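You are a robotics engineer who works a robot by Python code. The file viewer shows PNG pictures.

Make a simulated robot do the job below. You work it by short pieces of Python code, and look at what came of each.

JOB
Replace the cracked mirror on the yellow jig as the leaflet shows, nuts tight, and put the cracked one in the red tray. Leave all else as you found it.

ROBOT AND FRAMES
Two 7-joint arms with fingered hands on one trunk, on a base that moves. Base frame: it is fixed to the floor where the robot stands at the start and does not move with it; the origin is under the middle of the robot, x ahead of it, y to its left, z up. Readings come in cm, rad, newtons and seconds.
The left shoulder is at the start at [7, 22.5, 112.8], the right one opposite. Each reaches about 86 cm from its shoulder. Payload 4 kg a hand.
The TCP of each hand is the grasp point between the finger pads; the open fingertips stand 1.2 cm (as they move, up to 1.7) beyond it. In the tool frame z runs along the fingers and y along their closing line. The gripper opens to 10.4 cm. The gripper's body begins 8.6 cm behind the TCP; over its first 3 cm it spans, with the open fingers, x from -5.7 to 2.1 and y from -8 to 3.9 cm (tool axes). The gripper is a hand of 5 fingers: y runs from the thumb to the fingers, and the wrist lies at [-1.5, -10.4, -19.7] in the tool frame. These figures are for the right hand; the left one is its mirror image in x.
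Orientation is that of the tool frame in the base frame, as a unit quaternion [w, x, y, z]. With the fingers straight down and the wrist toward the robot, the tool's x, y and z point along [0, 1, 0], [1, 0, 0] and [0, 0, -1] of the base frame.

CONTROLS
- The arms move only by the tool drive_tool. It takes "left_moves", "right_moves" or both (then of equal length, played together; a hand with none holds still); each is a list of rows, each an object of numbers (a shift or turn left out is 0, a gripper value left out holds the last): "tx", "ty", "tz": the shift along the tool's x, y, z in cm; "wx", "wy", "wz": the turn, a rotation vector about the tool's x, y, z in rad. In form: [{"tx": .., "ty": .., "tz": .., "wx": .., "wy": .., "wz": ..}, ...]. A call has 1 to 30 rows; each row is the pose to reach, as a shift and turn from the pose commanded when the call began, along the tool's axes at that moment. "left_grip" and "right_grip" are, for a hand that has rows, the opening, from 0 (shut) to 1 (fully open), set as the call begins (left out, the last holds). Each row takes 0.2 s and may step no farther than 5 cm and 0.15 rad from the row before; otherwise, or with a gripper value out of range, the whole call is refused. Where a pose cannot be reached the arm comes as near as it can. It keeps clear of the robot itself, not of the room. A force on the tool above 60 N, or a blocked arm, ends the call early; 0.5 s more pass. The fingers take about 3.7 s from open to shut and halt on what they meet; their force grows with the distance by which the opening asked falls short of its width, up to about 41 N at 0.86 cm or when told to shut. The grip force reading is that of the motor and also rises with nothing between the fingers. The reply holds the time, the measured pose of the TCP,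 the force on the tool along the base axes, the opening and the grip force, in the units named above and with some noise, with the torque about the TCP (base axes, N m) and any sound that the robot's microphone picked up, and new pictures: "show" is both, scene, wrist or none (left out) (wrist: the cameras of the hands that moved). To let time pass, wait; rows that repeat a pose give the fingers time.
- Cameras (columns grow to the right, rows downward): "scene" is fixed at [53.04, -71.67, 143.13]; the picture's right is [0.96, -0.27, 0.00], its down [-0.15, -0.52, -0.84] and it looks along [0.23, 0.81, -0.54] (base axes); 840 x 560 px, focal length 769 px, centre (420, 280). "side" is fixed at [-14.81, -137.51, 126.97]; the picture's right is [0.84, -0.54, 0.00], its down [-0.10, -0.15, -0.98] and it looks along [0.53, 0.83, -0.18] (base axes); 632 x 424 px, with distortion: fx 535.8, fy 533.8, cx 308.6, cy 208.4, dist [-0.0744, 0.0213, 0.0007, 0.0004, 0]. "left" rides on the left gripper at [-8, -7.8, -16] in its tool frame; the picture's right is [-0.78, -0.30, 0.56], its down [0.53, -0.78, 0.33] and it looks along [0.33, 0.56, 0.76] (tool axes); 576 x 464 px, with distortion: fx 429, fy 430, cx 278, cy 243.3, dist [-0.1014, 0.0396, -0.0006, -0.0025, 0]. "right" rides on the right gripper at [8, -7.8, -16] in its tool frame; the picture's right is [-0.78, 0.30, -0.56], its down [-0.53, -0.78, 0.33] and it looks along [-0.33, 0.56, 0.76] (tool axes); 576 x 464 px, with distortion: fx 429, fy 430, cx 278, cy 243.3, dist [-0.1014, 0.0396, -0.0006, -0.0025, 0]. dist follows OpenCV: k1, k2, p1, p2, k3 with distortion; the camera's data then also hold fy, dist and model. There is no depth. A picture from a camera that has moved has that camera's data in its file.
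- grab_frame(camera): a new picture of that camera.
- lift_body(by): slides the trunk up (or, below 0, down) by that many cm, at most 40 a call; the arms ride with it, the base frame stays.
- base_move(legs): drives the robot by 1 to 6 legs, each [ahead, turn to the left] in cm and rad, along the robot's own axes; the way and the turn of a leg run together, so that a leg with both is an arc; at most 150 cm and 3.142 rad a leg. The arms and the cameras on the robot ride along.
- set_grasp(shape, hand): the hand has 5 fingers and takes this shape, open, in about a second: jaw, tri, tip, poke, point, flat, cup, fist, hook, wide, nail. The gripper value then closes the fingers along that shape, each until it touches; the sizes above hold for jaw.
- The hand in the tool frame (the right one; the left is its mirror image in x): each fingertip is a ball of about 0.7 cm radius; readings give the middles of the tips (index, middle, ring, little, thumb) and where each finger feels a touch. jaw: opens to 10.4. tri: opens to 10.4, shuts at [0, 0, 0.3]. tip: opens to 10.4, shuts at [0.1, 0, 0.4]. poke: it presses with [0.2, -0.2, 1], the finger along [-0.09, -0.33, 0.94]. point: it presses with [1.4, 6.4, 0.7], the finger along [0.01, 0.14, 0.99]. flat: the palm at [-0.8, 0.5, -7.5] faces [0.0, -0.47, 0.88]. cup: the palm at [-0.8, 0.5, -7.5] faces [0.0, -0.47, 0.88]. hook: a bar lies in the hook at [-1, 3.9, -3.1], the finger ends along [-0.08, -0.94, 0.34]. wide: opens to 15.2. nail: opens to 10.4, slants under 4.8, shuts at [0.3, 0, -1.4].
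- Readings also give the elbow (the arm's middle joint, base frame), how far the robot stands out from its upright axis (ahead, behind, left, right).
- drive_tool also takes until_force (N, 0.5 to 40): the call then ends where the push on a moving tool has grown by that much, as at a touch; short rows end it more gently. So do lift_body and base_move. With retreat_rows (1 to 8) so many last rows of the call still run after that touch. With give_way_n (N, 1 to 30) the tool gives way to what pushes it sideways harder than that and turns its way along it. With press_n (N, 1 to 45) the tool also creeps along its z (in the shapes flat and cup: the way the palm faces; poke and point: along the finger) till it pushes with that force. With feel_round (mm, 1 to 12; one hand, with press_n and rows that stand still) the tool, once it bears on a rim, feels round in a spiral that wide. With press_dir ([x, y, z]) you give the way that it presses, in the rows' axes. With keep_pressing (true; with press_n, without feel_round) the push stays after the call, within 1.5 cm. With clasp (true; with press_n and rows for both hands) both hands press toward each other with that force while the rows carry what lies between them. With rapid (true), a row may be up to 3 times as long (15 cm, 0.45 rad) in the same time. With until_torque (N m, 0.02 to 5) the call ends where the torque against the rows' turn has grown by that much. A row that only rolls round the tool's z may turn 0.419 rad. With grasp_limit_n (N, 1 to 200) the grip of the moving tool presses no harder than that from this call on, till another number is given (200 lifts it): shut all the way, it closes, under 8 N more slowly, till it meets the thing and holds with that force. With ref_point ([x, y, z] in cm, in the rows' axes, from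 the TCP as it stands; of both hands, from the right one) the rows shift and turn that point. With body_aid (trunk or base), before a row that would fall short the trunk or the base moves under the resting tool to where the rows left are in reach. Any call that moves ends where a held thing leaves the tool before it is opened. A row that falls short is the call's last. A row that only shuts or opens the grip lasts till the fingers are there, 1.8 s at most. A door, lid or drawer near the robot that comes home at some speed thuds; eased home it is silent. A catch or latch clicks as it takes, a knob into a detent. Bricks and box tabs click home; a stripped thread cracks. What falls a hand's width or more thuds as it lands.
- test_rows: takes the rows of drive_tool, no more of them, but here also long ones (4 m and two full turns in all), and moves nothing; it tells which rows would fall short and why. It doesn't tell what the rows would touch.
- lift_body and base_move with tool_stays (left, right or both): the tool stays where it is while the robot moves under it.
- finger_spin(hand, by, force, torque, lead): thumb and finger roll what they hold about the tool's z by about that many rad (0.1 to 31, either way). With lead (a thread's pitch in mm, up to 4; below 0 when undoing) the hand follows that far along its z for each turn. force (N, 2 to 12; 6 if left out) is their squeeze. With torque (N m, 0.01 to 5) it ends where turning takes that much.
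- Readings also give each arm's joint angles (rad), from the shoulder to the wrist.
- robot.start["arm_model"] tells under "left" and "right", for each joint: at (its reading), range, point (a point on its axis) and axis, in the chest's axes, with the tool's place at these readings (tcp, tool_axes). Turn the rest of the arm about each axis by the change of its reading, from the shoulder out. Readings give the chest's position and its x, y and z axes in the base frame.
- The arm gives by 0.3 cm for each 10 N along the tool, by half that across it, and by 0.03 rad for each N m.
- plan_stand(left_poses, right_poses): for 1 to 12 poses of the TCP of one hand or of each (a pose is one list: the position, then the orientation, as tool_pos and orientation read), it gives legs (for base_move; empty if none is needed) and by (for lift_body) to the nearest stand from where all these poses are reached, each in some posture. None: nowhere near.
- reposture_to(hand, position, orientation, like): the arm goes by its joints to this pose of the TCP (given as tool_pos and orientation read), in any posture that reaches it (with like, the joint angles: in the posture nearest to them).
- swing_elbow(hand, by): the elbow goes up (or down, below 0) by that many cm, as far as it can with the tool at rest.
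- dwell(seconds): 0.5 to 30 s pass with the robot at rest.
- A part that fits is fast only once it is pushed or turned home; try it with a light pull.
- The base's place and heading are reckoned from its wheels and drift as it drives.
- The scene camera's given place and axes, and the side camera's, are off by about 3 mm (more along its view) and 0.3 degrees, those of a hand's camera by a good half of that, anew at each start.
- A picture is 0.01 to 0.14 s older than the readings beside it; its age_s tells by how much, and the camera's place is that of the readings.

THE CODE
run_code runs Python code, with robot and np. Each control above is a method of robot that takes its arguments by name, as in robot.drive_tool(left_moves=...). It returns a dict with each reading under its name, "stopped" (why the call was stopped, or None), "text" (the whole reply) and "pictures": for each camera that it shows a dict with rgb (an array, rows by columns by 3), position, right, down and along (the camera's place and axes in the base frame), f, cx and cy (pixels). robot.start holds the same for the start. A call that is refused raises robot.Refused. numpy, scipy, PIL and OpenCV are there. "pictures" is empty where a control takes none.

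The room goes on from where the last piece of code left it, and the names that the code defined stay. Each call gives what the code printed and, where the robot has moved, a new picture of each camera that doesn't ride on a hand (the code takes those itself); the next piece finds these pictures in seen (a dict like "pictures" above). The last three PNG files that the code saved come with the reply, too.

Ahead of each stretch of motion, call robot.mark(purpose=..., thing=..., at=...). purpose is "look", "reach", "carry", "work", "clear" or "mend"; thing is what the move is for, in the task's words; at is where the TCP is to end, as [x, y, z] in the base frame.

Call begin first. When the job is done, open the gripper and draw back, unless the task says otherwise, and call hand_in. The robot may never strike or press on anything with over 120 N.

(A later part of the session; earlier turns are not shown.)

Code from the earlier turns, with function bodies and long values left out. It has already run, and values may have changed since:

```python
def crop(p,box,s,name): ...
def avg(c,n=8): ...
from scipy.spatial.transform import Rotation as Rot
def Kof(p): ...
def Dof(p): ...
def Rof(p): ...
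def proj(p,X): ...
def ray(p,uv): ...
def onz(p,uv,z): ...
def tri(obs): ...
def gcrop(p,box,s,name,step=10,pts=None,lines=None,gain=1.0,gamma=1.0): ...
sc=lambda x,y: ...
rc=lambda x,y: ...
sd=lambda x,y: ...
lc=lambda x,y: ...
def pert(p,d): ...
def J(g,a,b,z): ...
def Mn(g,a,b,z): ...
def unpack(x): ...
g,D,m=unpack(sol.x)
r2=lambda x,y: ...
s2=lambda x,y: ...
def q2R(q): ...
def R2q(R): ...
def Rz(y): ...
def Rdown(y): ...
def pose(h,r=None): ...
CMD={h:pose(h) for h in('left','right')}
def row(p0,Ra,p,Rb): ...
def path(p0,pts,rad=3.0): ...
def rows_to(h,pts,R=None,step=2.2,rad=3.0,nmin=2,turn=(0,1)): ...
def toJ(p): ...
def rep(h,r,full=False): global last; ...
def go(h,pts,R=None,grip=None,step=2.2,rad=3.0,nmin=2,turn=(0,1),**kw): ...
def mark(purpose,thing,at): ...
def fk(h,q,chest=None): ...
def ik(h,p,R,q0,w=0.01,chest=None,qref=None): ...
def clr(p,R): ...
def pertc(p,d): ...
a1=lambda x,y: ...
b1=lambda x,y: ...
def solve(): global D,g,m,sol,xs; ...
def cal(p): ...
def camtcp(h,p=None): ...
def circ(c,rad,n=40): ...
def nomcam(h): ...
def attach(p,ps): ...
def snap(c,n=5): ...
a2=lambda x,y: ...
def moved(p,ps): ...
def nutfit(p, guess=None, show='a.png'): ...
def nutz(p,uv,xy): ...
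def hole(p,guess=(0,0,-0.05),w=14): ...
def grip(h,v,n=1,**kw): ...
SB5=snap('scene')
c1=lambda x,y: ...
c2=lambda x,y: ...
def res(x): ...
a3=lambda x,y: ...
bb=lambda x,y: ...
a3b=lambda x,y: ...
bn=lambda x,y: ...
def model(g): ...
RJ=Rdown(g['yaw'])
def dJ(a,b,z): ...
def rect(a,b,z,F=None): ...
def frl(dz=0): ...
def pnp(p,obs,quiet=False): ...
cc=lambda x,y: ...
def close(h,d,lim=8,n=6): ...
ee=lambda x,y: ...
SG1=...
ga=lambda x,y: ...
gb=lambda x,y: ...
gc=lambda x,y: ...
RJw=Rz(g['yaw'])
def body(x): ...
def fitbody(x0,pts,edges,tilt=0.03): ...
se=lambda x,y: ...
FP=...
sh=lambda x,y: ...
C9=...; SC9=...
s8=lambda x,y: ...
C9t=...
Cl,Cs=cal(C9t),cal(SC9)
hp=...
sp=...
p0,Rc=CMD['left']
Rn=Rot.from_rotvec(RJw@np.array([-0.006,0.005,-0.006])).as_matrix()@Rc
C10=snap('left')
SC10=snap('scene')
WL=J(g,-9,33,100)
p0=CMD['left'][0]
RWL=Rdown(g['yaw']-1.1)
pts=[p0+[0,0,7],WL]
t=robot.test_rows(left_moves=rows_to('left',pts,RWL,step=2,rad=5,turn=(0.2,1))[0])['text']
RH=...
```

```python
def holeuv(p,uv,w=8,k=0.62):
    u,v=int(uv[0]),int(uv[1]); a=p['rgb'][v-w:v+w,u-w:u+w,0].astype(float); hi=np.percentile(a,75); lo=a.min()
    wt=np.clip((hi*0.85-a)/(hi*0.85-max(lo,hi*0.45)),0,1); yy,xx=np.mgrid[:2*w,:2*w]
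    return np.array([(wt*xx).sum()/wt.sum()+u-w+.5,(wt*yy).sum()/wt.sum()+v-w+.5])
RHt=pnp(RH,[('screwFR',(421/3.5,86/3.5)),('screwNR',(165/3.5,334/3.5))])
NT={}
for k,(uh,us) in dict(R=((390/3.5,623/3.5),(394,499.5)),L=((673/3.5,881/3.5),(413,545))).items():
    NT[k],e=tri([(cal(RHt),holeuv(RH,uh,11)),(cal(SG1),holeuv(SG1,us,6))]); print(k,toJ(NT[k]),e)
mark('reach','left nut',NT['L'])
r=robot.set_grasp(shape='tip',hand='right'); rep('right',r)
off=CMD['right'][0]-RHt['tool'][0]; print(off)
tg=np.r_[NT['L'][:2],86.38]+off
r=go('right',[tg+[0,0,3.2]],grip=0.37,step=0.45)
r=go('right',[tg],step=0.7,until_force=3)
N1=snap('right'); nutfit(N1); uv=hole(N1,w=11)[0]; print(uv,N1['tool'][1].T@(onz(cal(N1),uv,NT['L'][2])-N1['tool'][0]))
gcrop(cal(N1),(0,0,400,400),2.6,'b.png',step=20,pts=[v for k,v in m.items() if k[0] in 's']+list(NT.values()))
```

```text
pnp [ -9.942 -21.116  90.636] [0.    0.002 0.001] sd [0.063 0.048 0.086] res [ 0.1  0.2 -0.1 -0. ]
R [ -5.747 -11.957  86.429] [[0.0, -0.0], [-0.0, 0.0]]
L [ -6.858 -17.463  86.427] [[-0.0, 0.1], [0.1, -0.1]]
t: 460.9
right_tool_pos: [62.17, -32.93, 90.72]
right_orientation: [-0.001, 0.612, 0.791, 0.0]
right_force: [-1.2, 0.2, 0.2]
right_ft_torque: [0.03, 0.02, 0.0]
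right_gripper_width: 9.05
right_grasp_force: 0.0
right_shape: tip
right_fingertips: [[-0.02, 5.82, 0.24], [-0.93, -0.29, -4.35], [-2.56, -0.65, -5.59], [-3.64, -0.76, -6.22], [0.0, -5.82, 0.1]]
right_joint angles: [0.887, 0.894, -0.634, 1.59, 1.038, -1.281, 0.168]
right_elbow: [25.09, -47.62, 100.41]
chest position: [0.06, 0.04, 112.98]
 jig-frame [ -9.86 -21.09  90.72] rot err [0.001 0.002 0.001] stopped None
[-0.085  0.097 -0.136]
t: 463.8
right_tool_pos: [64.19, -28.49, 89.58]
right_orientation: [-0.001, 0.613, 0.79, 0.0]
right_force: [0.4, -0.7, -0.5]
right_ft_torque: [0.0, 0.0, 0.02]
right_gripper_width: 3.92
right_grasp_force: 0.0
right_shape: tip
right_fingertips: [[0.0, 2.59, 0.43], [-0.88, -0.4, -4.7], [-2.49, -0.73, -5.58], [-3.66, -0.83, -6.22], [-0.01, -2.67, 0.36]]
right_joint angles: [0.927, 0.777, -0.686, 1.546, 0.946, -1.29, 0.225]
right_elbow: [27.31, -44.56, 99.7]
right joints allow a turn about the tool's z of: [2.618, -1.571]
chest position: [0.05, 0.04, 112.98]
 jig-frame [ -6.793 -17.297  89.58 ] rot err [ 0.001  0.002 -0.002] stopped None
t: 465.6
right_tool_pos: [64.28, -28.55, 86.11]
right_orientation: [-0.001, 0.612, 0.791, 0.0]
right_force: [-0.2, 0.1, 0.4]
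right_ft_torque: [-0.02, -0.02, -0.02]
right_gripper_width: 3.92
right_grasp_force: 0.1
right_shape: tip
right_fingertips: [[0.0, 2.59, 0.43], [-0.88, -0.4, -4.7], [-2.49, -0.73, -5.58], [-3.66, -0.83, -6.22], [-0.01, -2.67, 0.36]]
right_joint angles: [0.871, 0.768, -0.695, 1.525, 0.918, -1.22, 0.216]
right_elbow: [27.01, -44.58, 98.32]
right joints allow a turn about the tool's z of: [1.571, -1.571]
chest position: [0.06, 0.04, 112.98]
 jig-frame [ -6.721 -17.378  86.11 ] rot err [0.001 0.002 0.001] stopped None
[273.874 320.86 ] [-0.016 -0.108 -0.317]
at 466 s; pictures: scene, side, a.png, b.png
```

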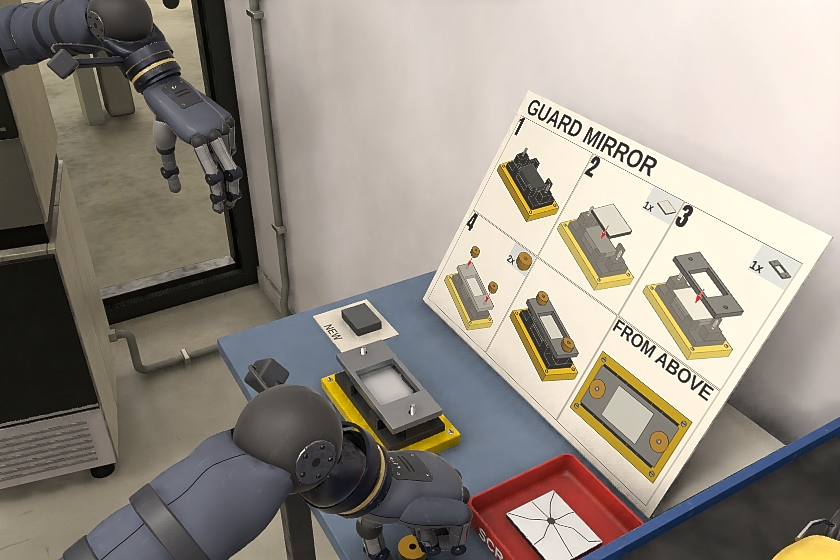

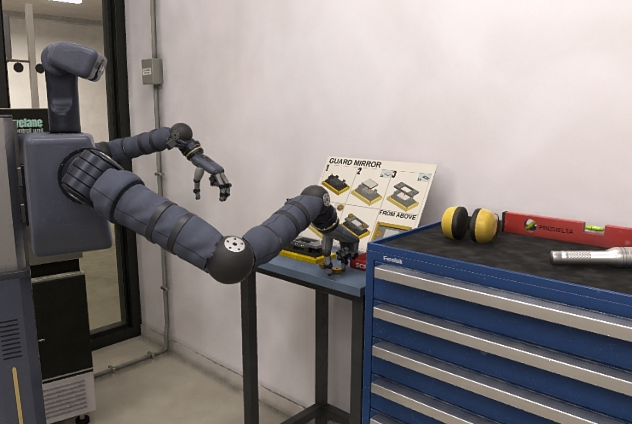

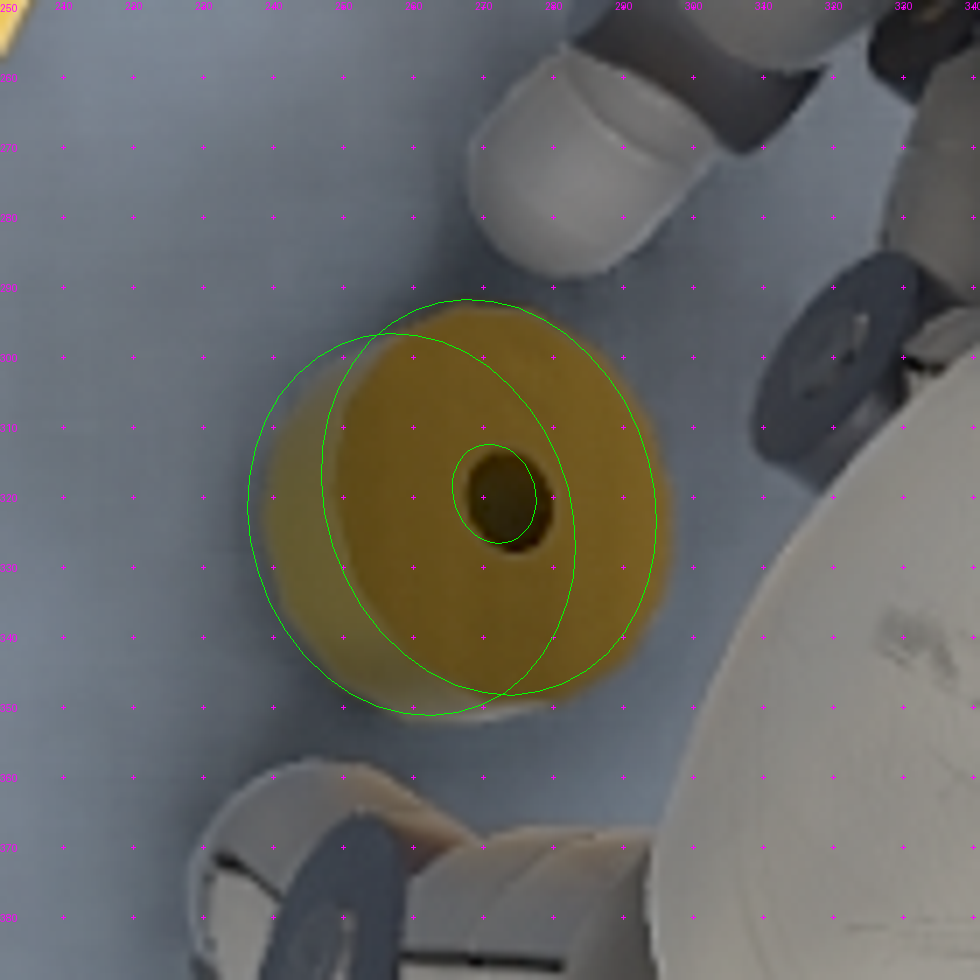

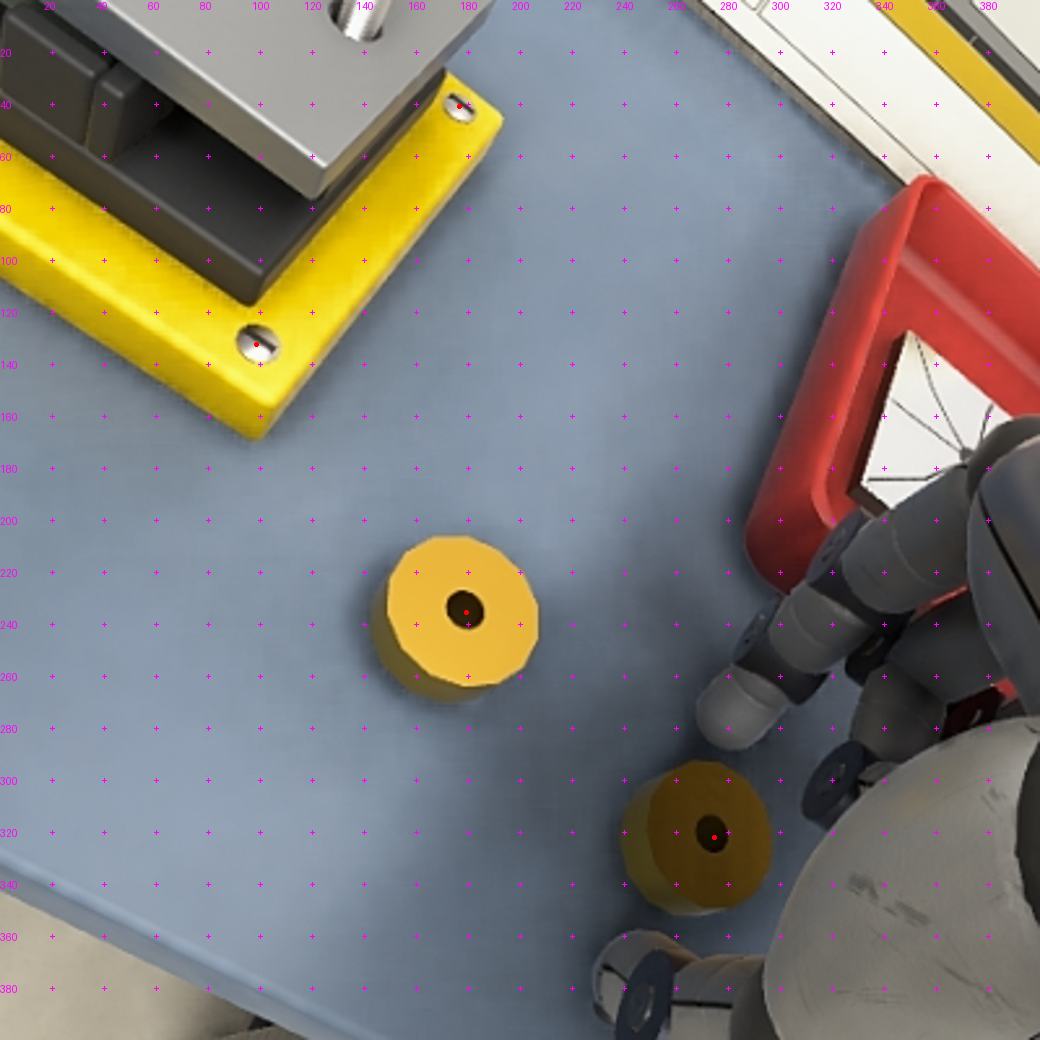

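```python
r=close('right',RJ@np.array([0,-0.06,-0.2]),lim=8)
N2=snap('right'); print(hole(N2,w=11))
p0=CMD['right'][0]; RN=Rdown(g['yaw']+0.45); H=np.r_[m['studL'][:2],92.65]+[0.03,0.05,0]
if r['right_gripper_width']>1.5 and 'right_touch' in r:
    mark('carry','left nut',np.r_[m['studL'][:2],91.6])
    r=go('right',[np.r_[p0[:2],95.5],np.r_[H[:2],96],H],RN,step=1.8,rad=4.5,turn=(0.15,0.92))
    N3=snap('right'); SN3=snap('scene'); LN3=snap('left'); print(hole(N3,w=11))
    gcrop(cal(N3),(120,230,340,440),5,'a.png',step=20,pts=[v for k,v in m.items() if k[0] in 's'],gamma=0.7)
    gcrop(cal(SN3),(325,300,405,370),13,'b.png',gamma=0.7,pts=[m['studL']])
    gcrop(cal(LN3),(235,10,355,125),9,'c.png',gamma=0.7,pts=[m['studL'],m['screwFL'],m['screwNL']])
    print(robot.test_rows(right_moves=[dict(wz=1.05),dict(wz=-0.53),dict(wz=1.05)])['text'])
```

```text
t: 467.2
right_tool_pos: [64.23, -28.81, 86.49]
right_orientation: [-0.001, 0.612, 0.791, 0.0]
right_force: [0.2, -0.3, -0.5]
right_mean force: [0.04, -0.09, 0.26]
right_ft_torque: [0.02, 0.03, 0.02]
right_gripper_width: 2.08
right_grasp_force: 8.1
right_shape: tip
right_fingertips: [[0.07, 1.62, 0.38], [-0.92, -0.44, -5.04], [-2.48, -0.7, -5.88], [-3.57, -0.81, -6.54], [0.06, -1.8, 0.24]]
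right_touch: [[0.09, 1.16, 0.4], -, -, -, [0.13, -1.22, 0.3]]
right_joint angles: [0.873, 0.771, -0.695, 1.527, 0.922, -1.223, 0.215]
right_elbow: [26.87, -44.78, 98.19]
right joints allow a turn about the tool's z of: [1.571, -1.571]
chest position: [0.06, 0.04, 112.98]
 jig-frame [ -6.834 -17.617  86.49 ] rot err [0.001 0.002 0.001] stopped None
(array([270.051, 320.533]), np.int32(141))
t: 471.5
right_tool_pos: [65.22, -4.52, 92.85]
right_orientation: [0.002, 0.421, 0.907, 0.001]
right_force: [0.4, 0.2, -0.1]
right_ft_torque: [0.02, 0.02, 0.02]
right_gripper_width: 1.97
right_grasp_force: 7.9
right_shape: tip
right_fingertips: [[-0.03, 1.65, 0.43], [-0.79, -0.33, -5.82], [-2.54, -0.52, -6.55], [-3.71, -0.55, -7.03], [0.06, -1.8, 0.24]]
right_touch: [[-0.01, 1.21, 0.45], -, -, -, [0.0, -1.18, 0.31]]
right_joint angles: [1.136, 0.321, -0.853, 1.372, 0.958, -1.34, 0.07]
right_elbow: [36.59, -31.6, 100.98]
right joints allow a turn about the tool's z of: [2.269, -1.222]
chest position: [0.11, -0.1, 113.1]
 jig-frame [ 0.207  5.651 92.85 ] rot err [-0.001 -0.004  0.449] stopped None
(array([270.777, 320.743]), np.int32(112))
every row is in reach
right fingertips at the last pose, as now bent (base frame): [[66.7, -5.2, 92.4], [64.6, -5.3, 98.6], [63.8, -6.9, 99.3], [63.3, -8.0, 99.8], [63.5, -4.1, 92.5]]
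at 471 s; pictures: scene, side, a.png, b.png, c.png
```

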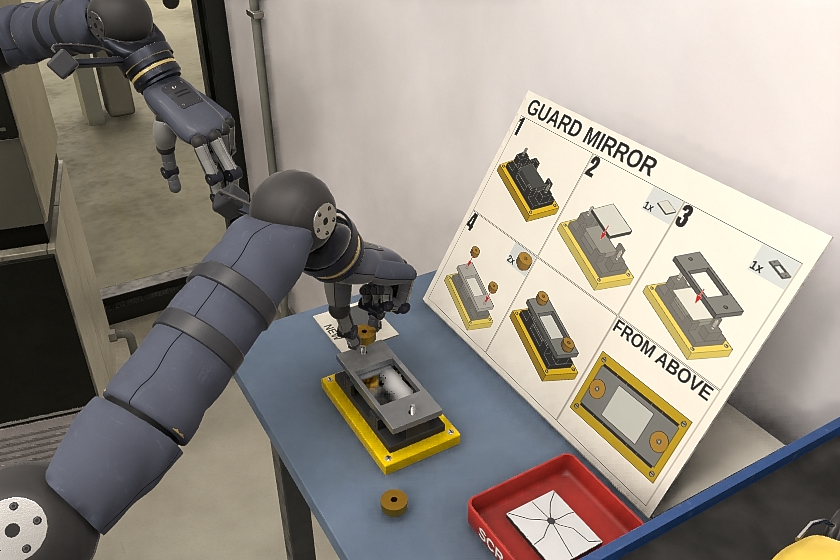

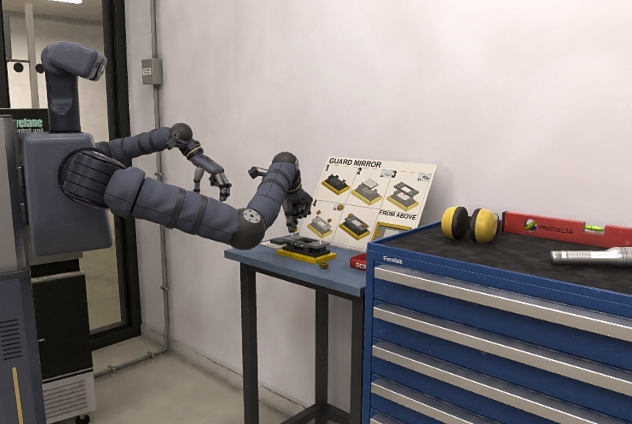

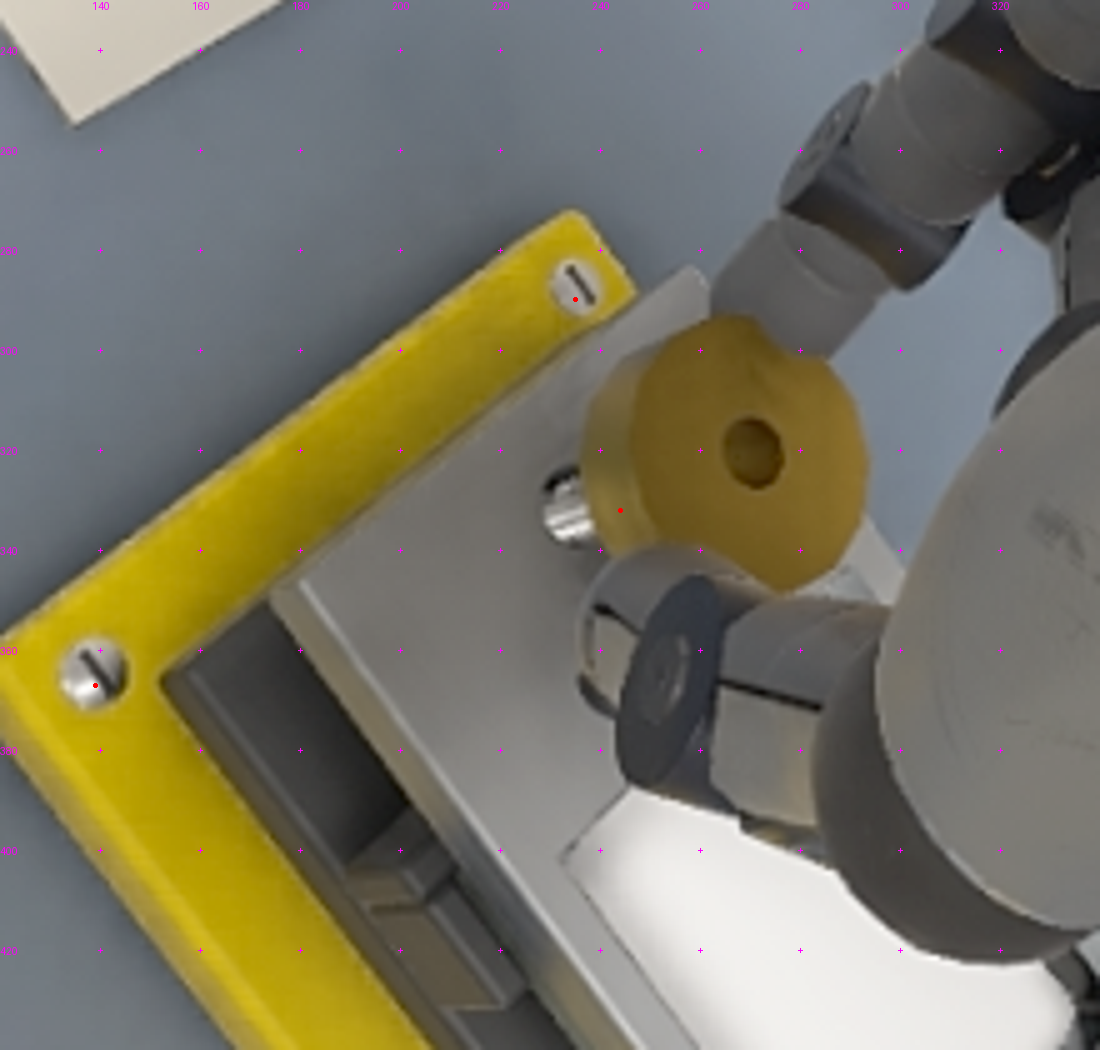

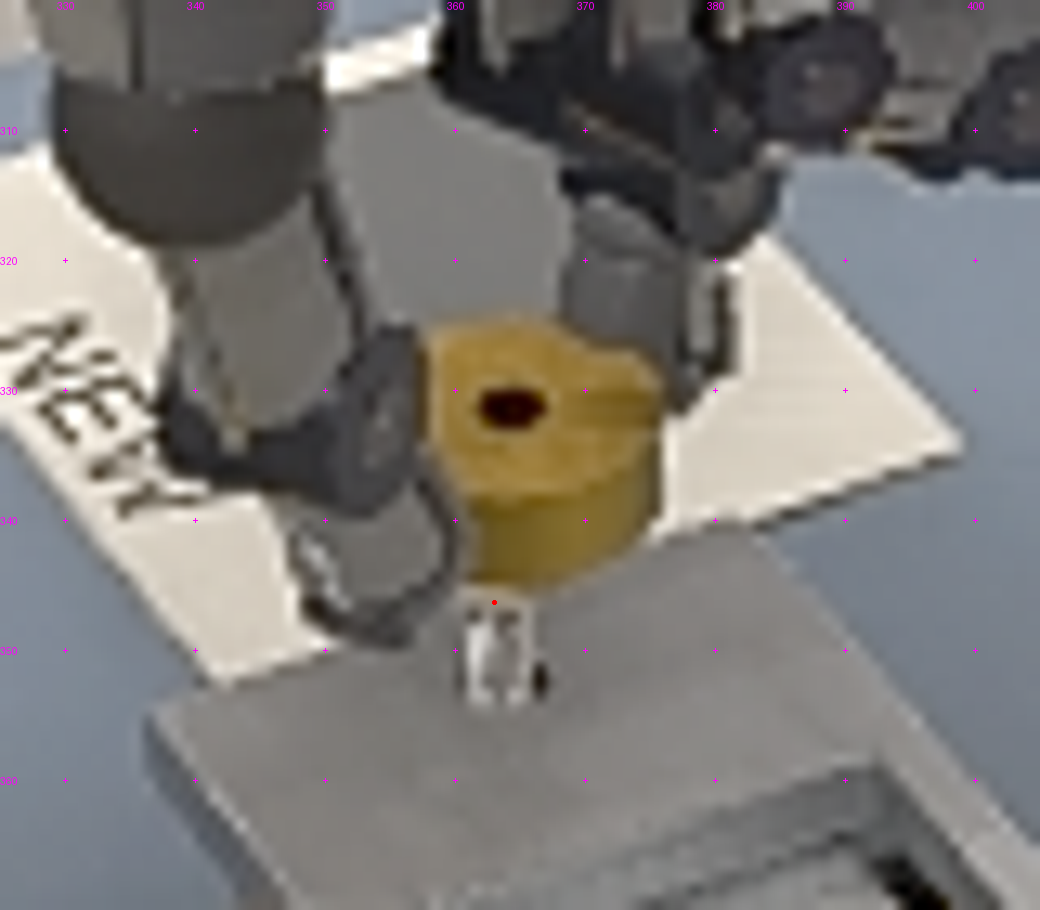

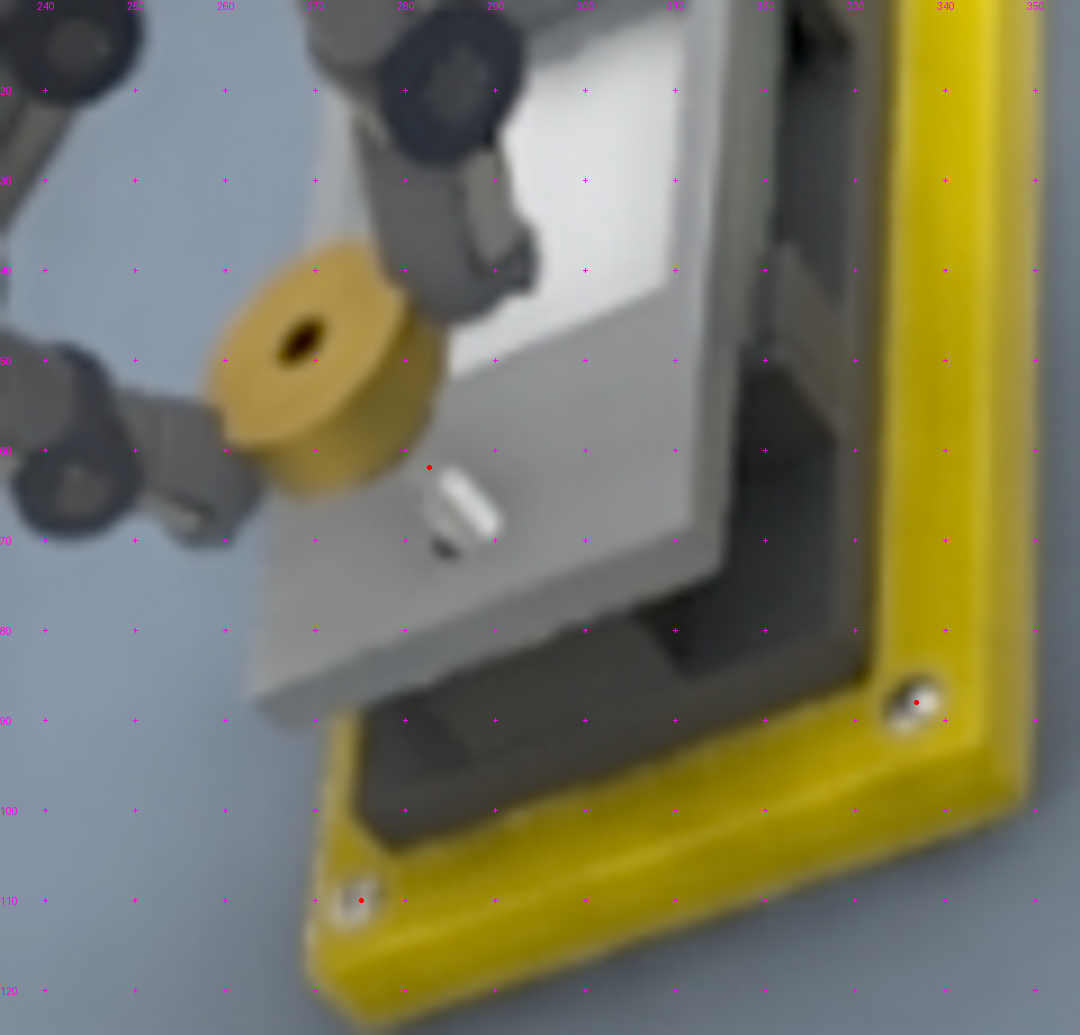

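```python
n3=lambda x,y:(120+x/5,230+y/5); l3=lambda x,y:(235+x/9,10+y/9); s3=lambda x,y:(325+x/13,300+y/13)
N3t=pnp(N3,[('screwFL',n3(577,286)),('screwNL',n3(94,674))])
LN3t=pnp(LN3,[('screwFL',l3(358,901)),('screwNL',l3(914,705))])
Xn,e=tri([(cal(N3t),n3(753,453)),(cal(SN3),s3(511,408)),(cal(LN3t),l3(302,343))]); print(toJ(Xn),e,toJ(m['studL']),'in tool',N3t['tool'][1].T@(Xn-N3t['tool'][0]))
ln=[circ(Xn,1.27),circ(Xn-[0,0,0.95],1.27),circ(Xn,0.32),circ(m['studL'],0.22),circ(np.r_[m['studL'][:2],g['zf']],0.3)]
gcrop(cal(N3t),(215,280,305,360),12,'a.png',lines=ln,gamma=0.7)
gcrop(cal(LN3t),(245,25,305,85),16,'b.png',lines=ln,gamma=0.7)
```

```text
pnp [ 0.17   5.539 92.751] [-0.001 -0.004  0.448] sd [0.04  0.026 0.083] res [-0.2  0.3  0.1 -0.1]
pnp [ -8.879  33.125 100.005] [ 0.    -0.003 -1.105] sd [0.089 0.087 0.095] res [ 0.1  0.1 -0.  -0.1]
[ 0.185  5.505 92.726] [[0.2, -0.1], [-0.2, 0.1], [0.3, 0.0]] [ 0.     5.595 90.687] in tool [-0.037 -0.002  0.025]
at 471 s; pictures: a.png, b.png
```

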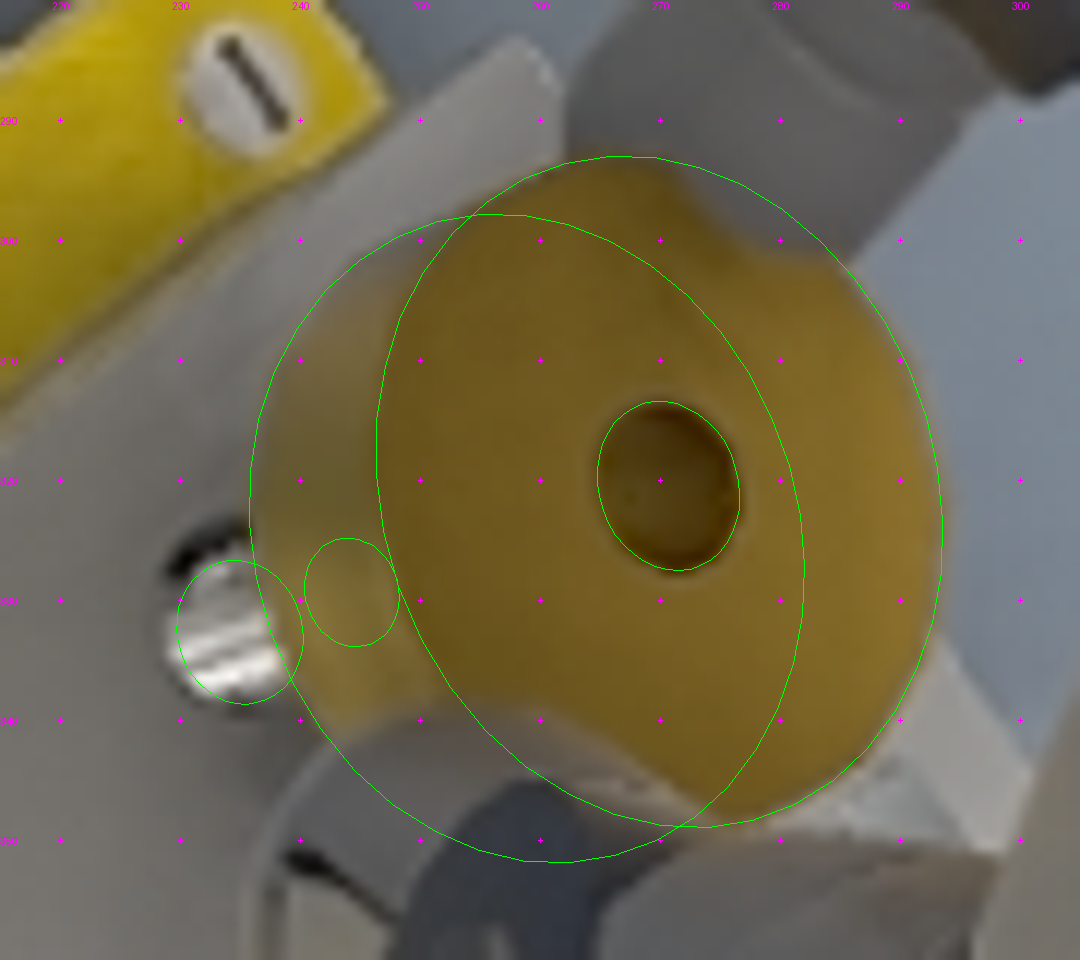

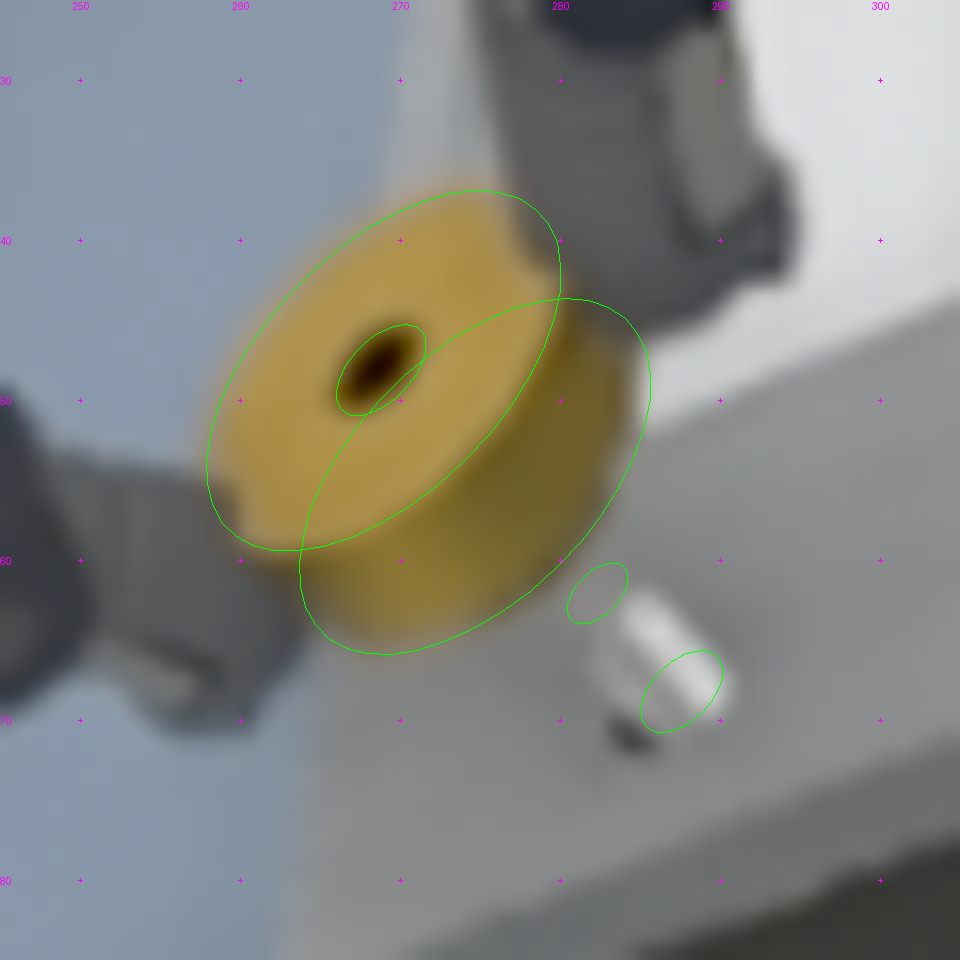

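```python
p0=CMD['right'][0]; NLc=p0+dJ(-0.185,0.11,0)
r=go('right',[NLc-[0,0,0.15],NLc-[0,0,1.4]],step=0.13,rad=0.06,until_force=2.2)
def nutL3(guess,show=True):
    Nn=snap('right'); Sn=snap('scene'); Ln=snap('left'); Lt=moved(Ln,LN3t['tool'])
    ul=holeuv(Ln,proj(cal(Lt),guess)[0],5); us=holeuv(Sn,proj(cal(Sn),guess)[0],4)
    Xn,e=tri([(cal(Sn),us),(cal(Lt),ul)]); print('nut top',toJ(Xn),e,'scene z',nutz(Sn,us,m['studL']),'left z',nutz(Lt,ul,m['studL']))
    ln=[circ(Xn,1.27),circ(Xn-[0,0,0.95],1.27),circ(Xn,0.32)]
    gcrop(cal(Nn),(120,230,340,440),5,'a.png',step=20,pts=[v for k,v in m.items() if k[0] in 's'],gamma=0.7)
    gcrop(cal(Sn),(325,300,405,370),13,'b.png',gamma=0.7,lines=ln)
    gcrop(cal(Lt),(235,10,355,125),9,'c.png',gamma=0.7,pts=[m['screwFL'],m['screwNL']],lines=ln)
    return Nn,Sn,Ln,Xn
o=nutL3(np.r_[m['studL'][:2],pose('right')[0][2]-0.08])
```

```text
t: 474.2
right_tool_pos: [65.03, -4.59, 91.63]
right_orientation: [0.002, 0.421, 0.907, 0.001]
right_force: [-0.1, 0.6, -1.2]
right_ft_torque: [0.04, -0.01, -0.02]
right_gripper_width: 1.94
right_grasp_force: 7.9
right_shape: tip
right_fingertips: [[-0.03, 1.65, 0.43], [-0.79, -0.33, -5.82], [-2.54, -0.52, -6.55], [-3.71, -0.55, -7.03], [0.06, -1.8, 0.24]]
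right_touch: [[-0.03, 1.28, 0.46], -, -, -, [0.01, -1.16, 0.35]]
right_joint angles: [1.114, 0.325, -0.859, 1.382, 0.946, -1.325, 0.072]
right_elbow: [36.28, -31.55, 100.24]
right joints allow a turn about the tool's z of: [2.269, -1.222]
chest position: [0.1, -0.1, 113.1]
stopped in row 11 (right hand): the force on the tool changed by as much as was asked; the commanded pose now lies on the row's line, as far along as the tool got
 jig-frame [ 0.006  5.631 91.63 ] rot err [-0.001 -0.004  0.449] stopped stopped in row 11 (right hand): the force on the tool changed by as much as was asked; the commanded pose now lies on the row's line, as far along as the tool got
nut top [ 0.018  5.615 91.593] [[-0.0, 0.0], [-0.0, 0.0]] scene z (np.float64(91.61328744250977), array([-0.074,  0.004])) left z (np.float64(91.58679577831214), array([ 0.209, -0.18 ]))
at 474 s; pictures: scene, side, a.png, b.png, c.png
```

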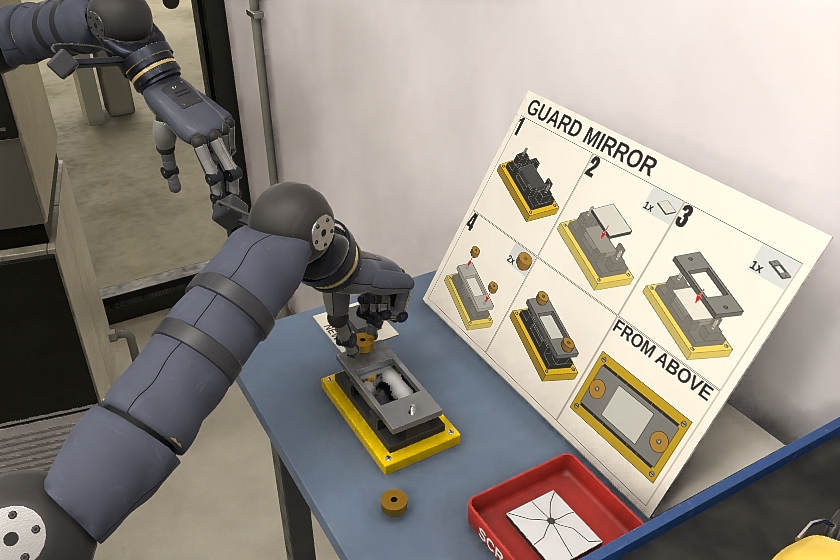

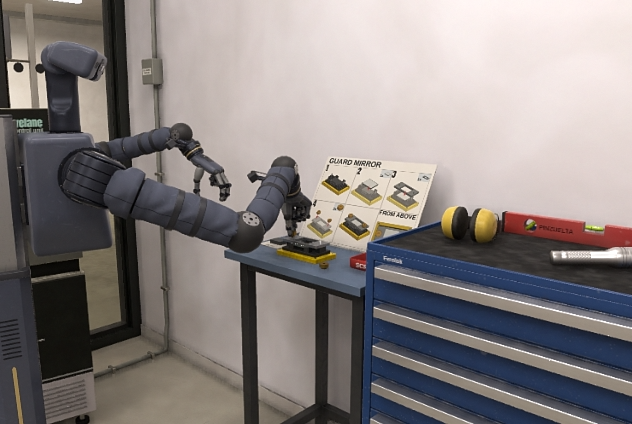

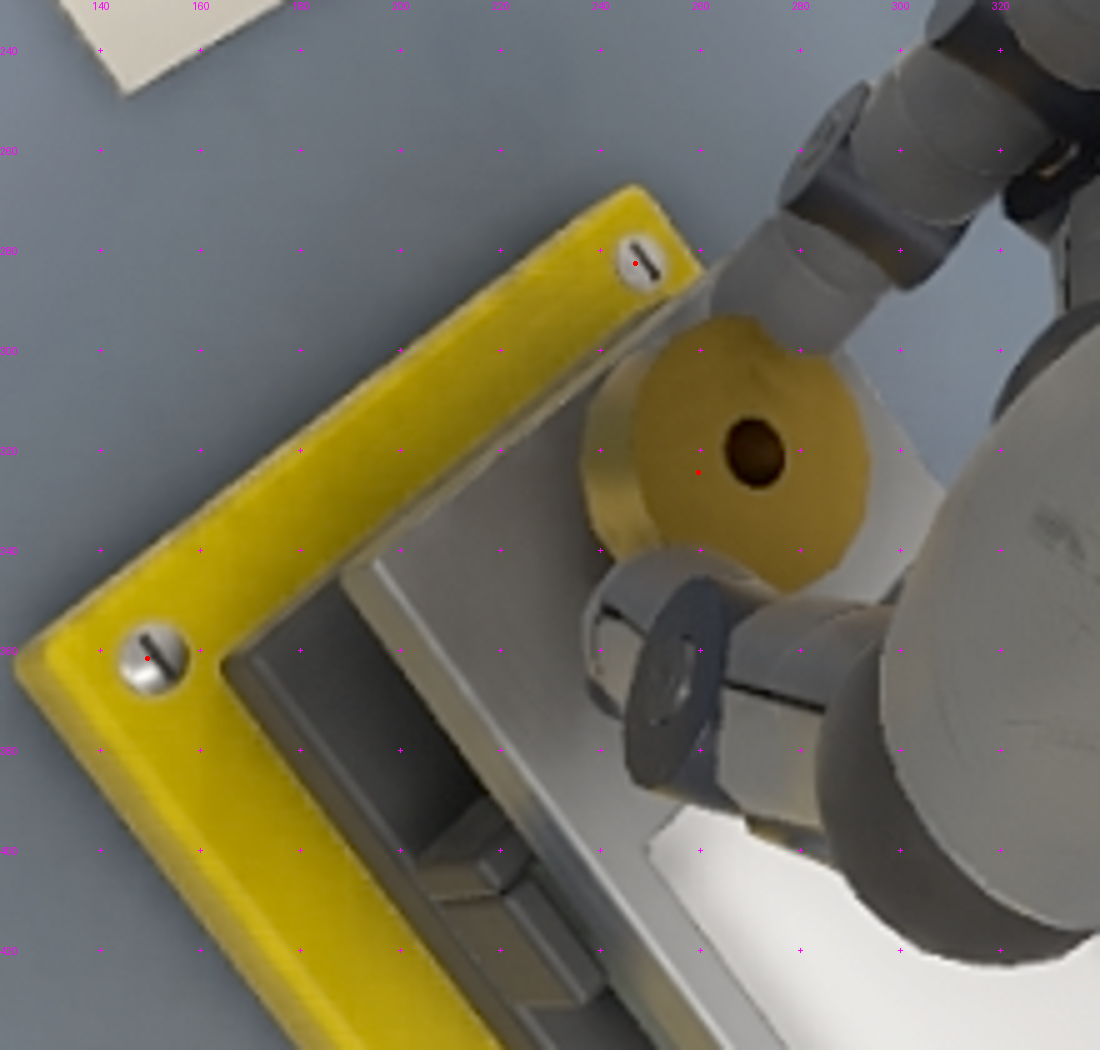

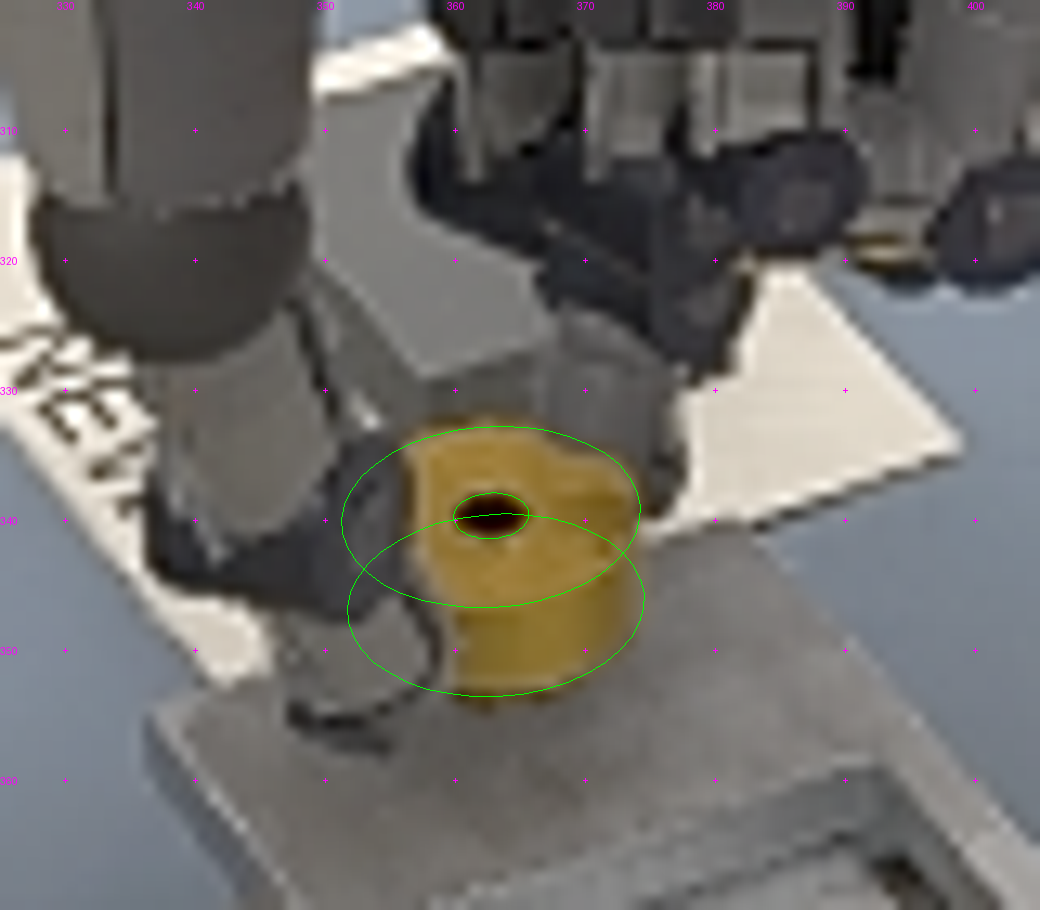

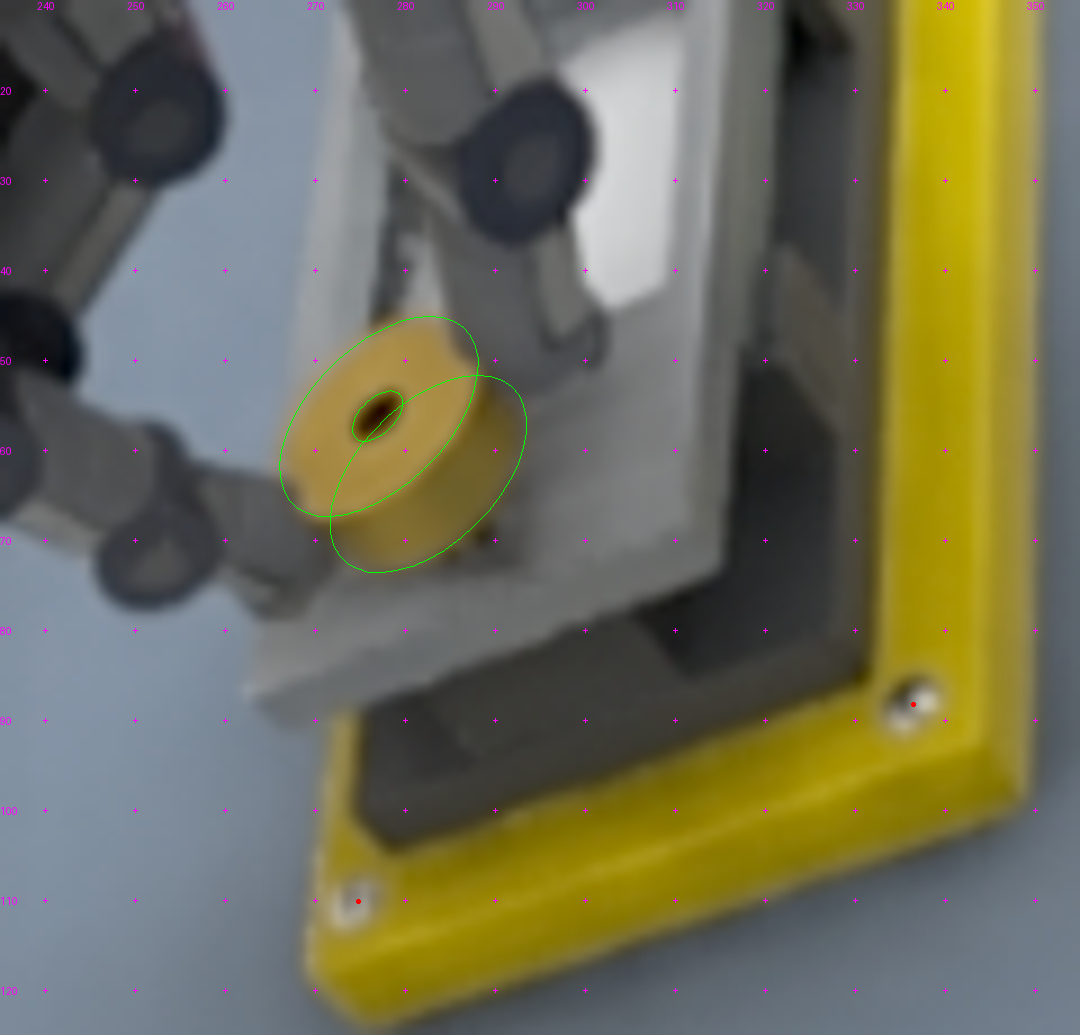

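```python
mark('work','left nut',np.r_[m['studL'][:2],91.15])
r=robot.finger_spin(hand='right',by=31,force=8,lead=1.0,torque=0.12); rep('right',r)
try: o=nutL3(np.r_[m['studL'][:2],91.45])
except Exception as ex: print(ex)
```

```text
t: 533.5
right_tool_pos: [65.02, -4.65, 91.33]
right_orientation: [0.002, 0.421, 0.907, 0.001]
right_force: [0.6, -0.2, -0.4]
right_ft_torque: [-0.02, -0.02, -0.02]
right_gripper_width: 3.1
right_grasp_force: 0.0
right_shape: tip
right_fingertips: [[-0.03, 2.17, 0.37], [-0.82, -0.26, -5.17], [-2.49, -0.6, -5.83], [-3.64, -0.69, -6.59], [-0.01, -2.16, 0.26]]
right_joint angles: [1.108, 0.326, -0.86, 1.382, 0.942, -1.319, 0.072]
right_elbow: [36.05, -31.42, 99.87]
chest position: [0.11, -0.12, 113.1]
fingers rolled: 22.619
strokes: 30
 jig-frame [-0.019  5.575 91.33 ] rot err [-0.001 -0.004  0.449] stopped None
nut top [ 0.015  5.59  91.234] [[0.1, -0.1], [0.2, -0.0]] scene z (np.float64(91.21674138375685), array([ 0.004, -0.   ])) left z (np.float64(91.25383529483612), array([ 0.18 , -0.154]))
at 534 s; pictures: scene, side, a.png, b.png, c.png
```

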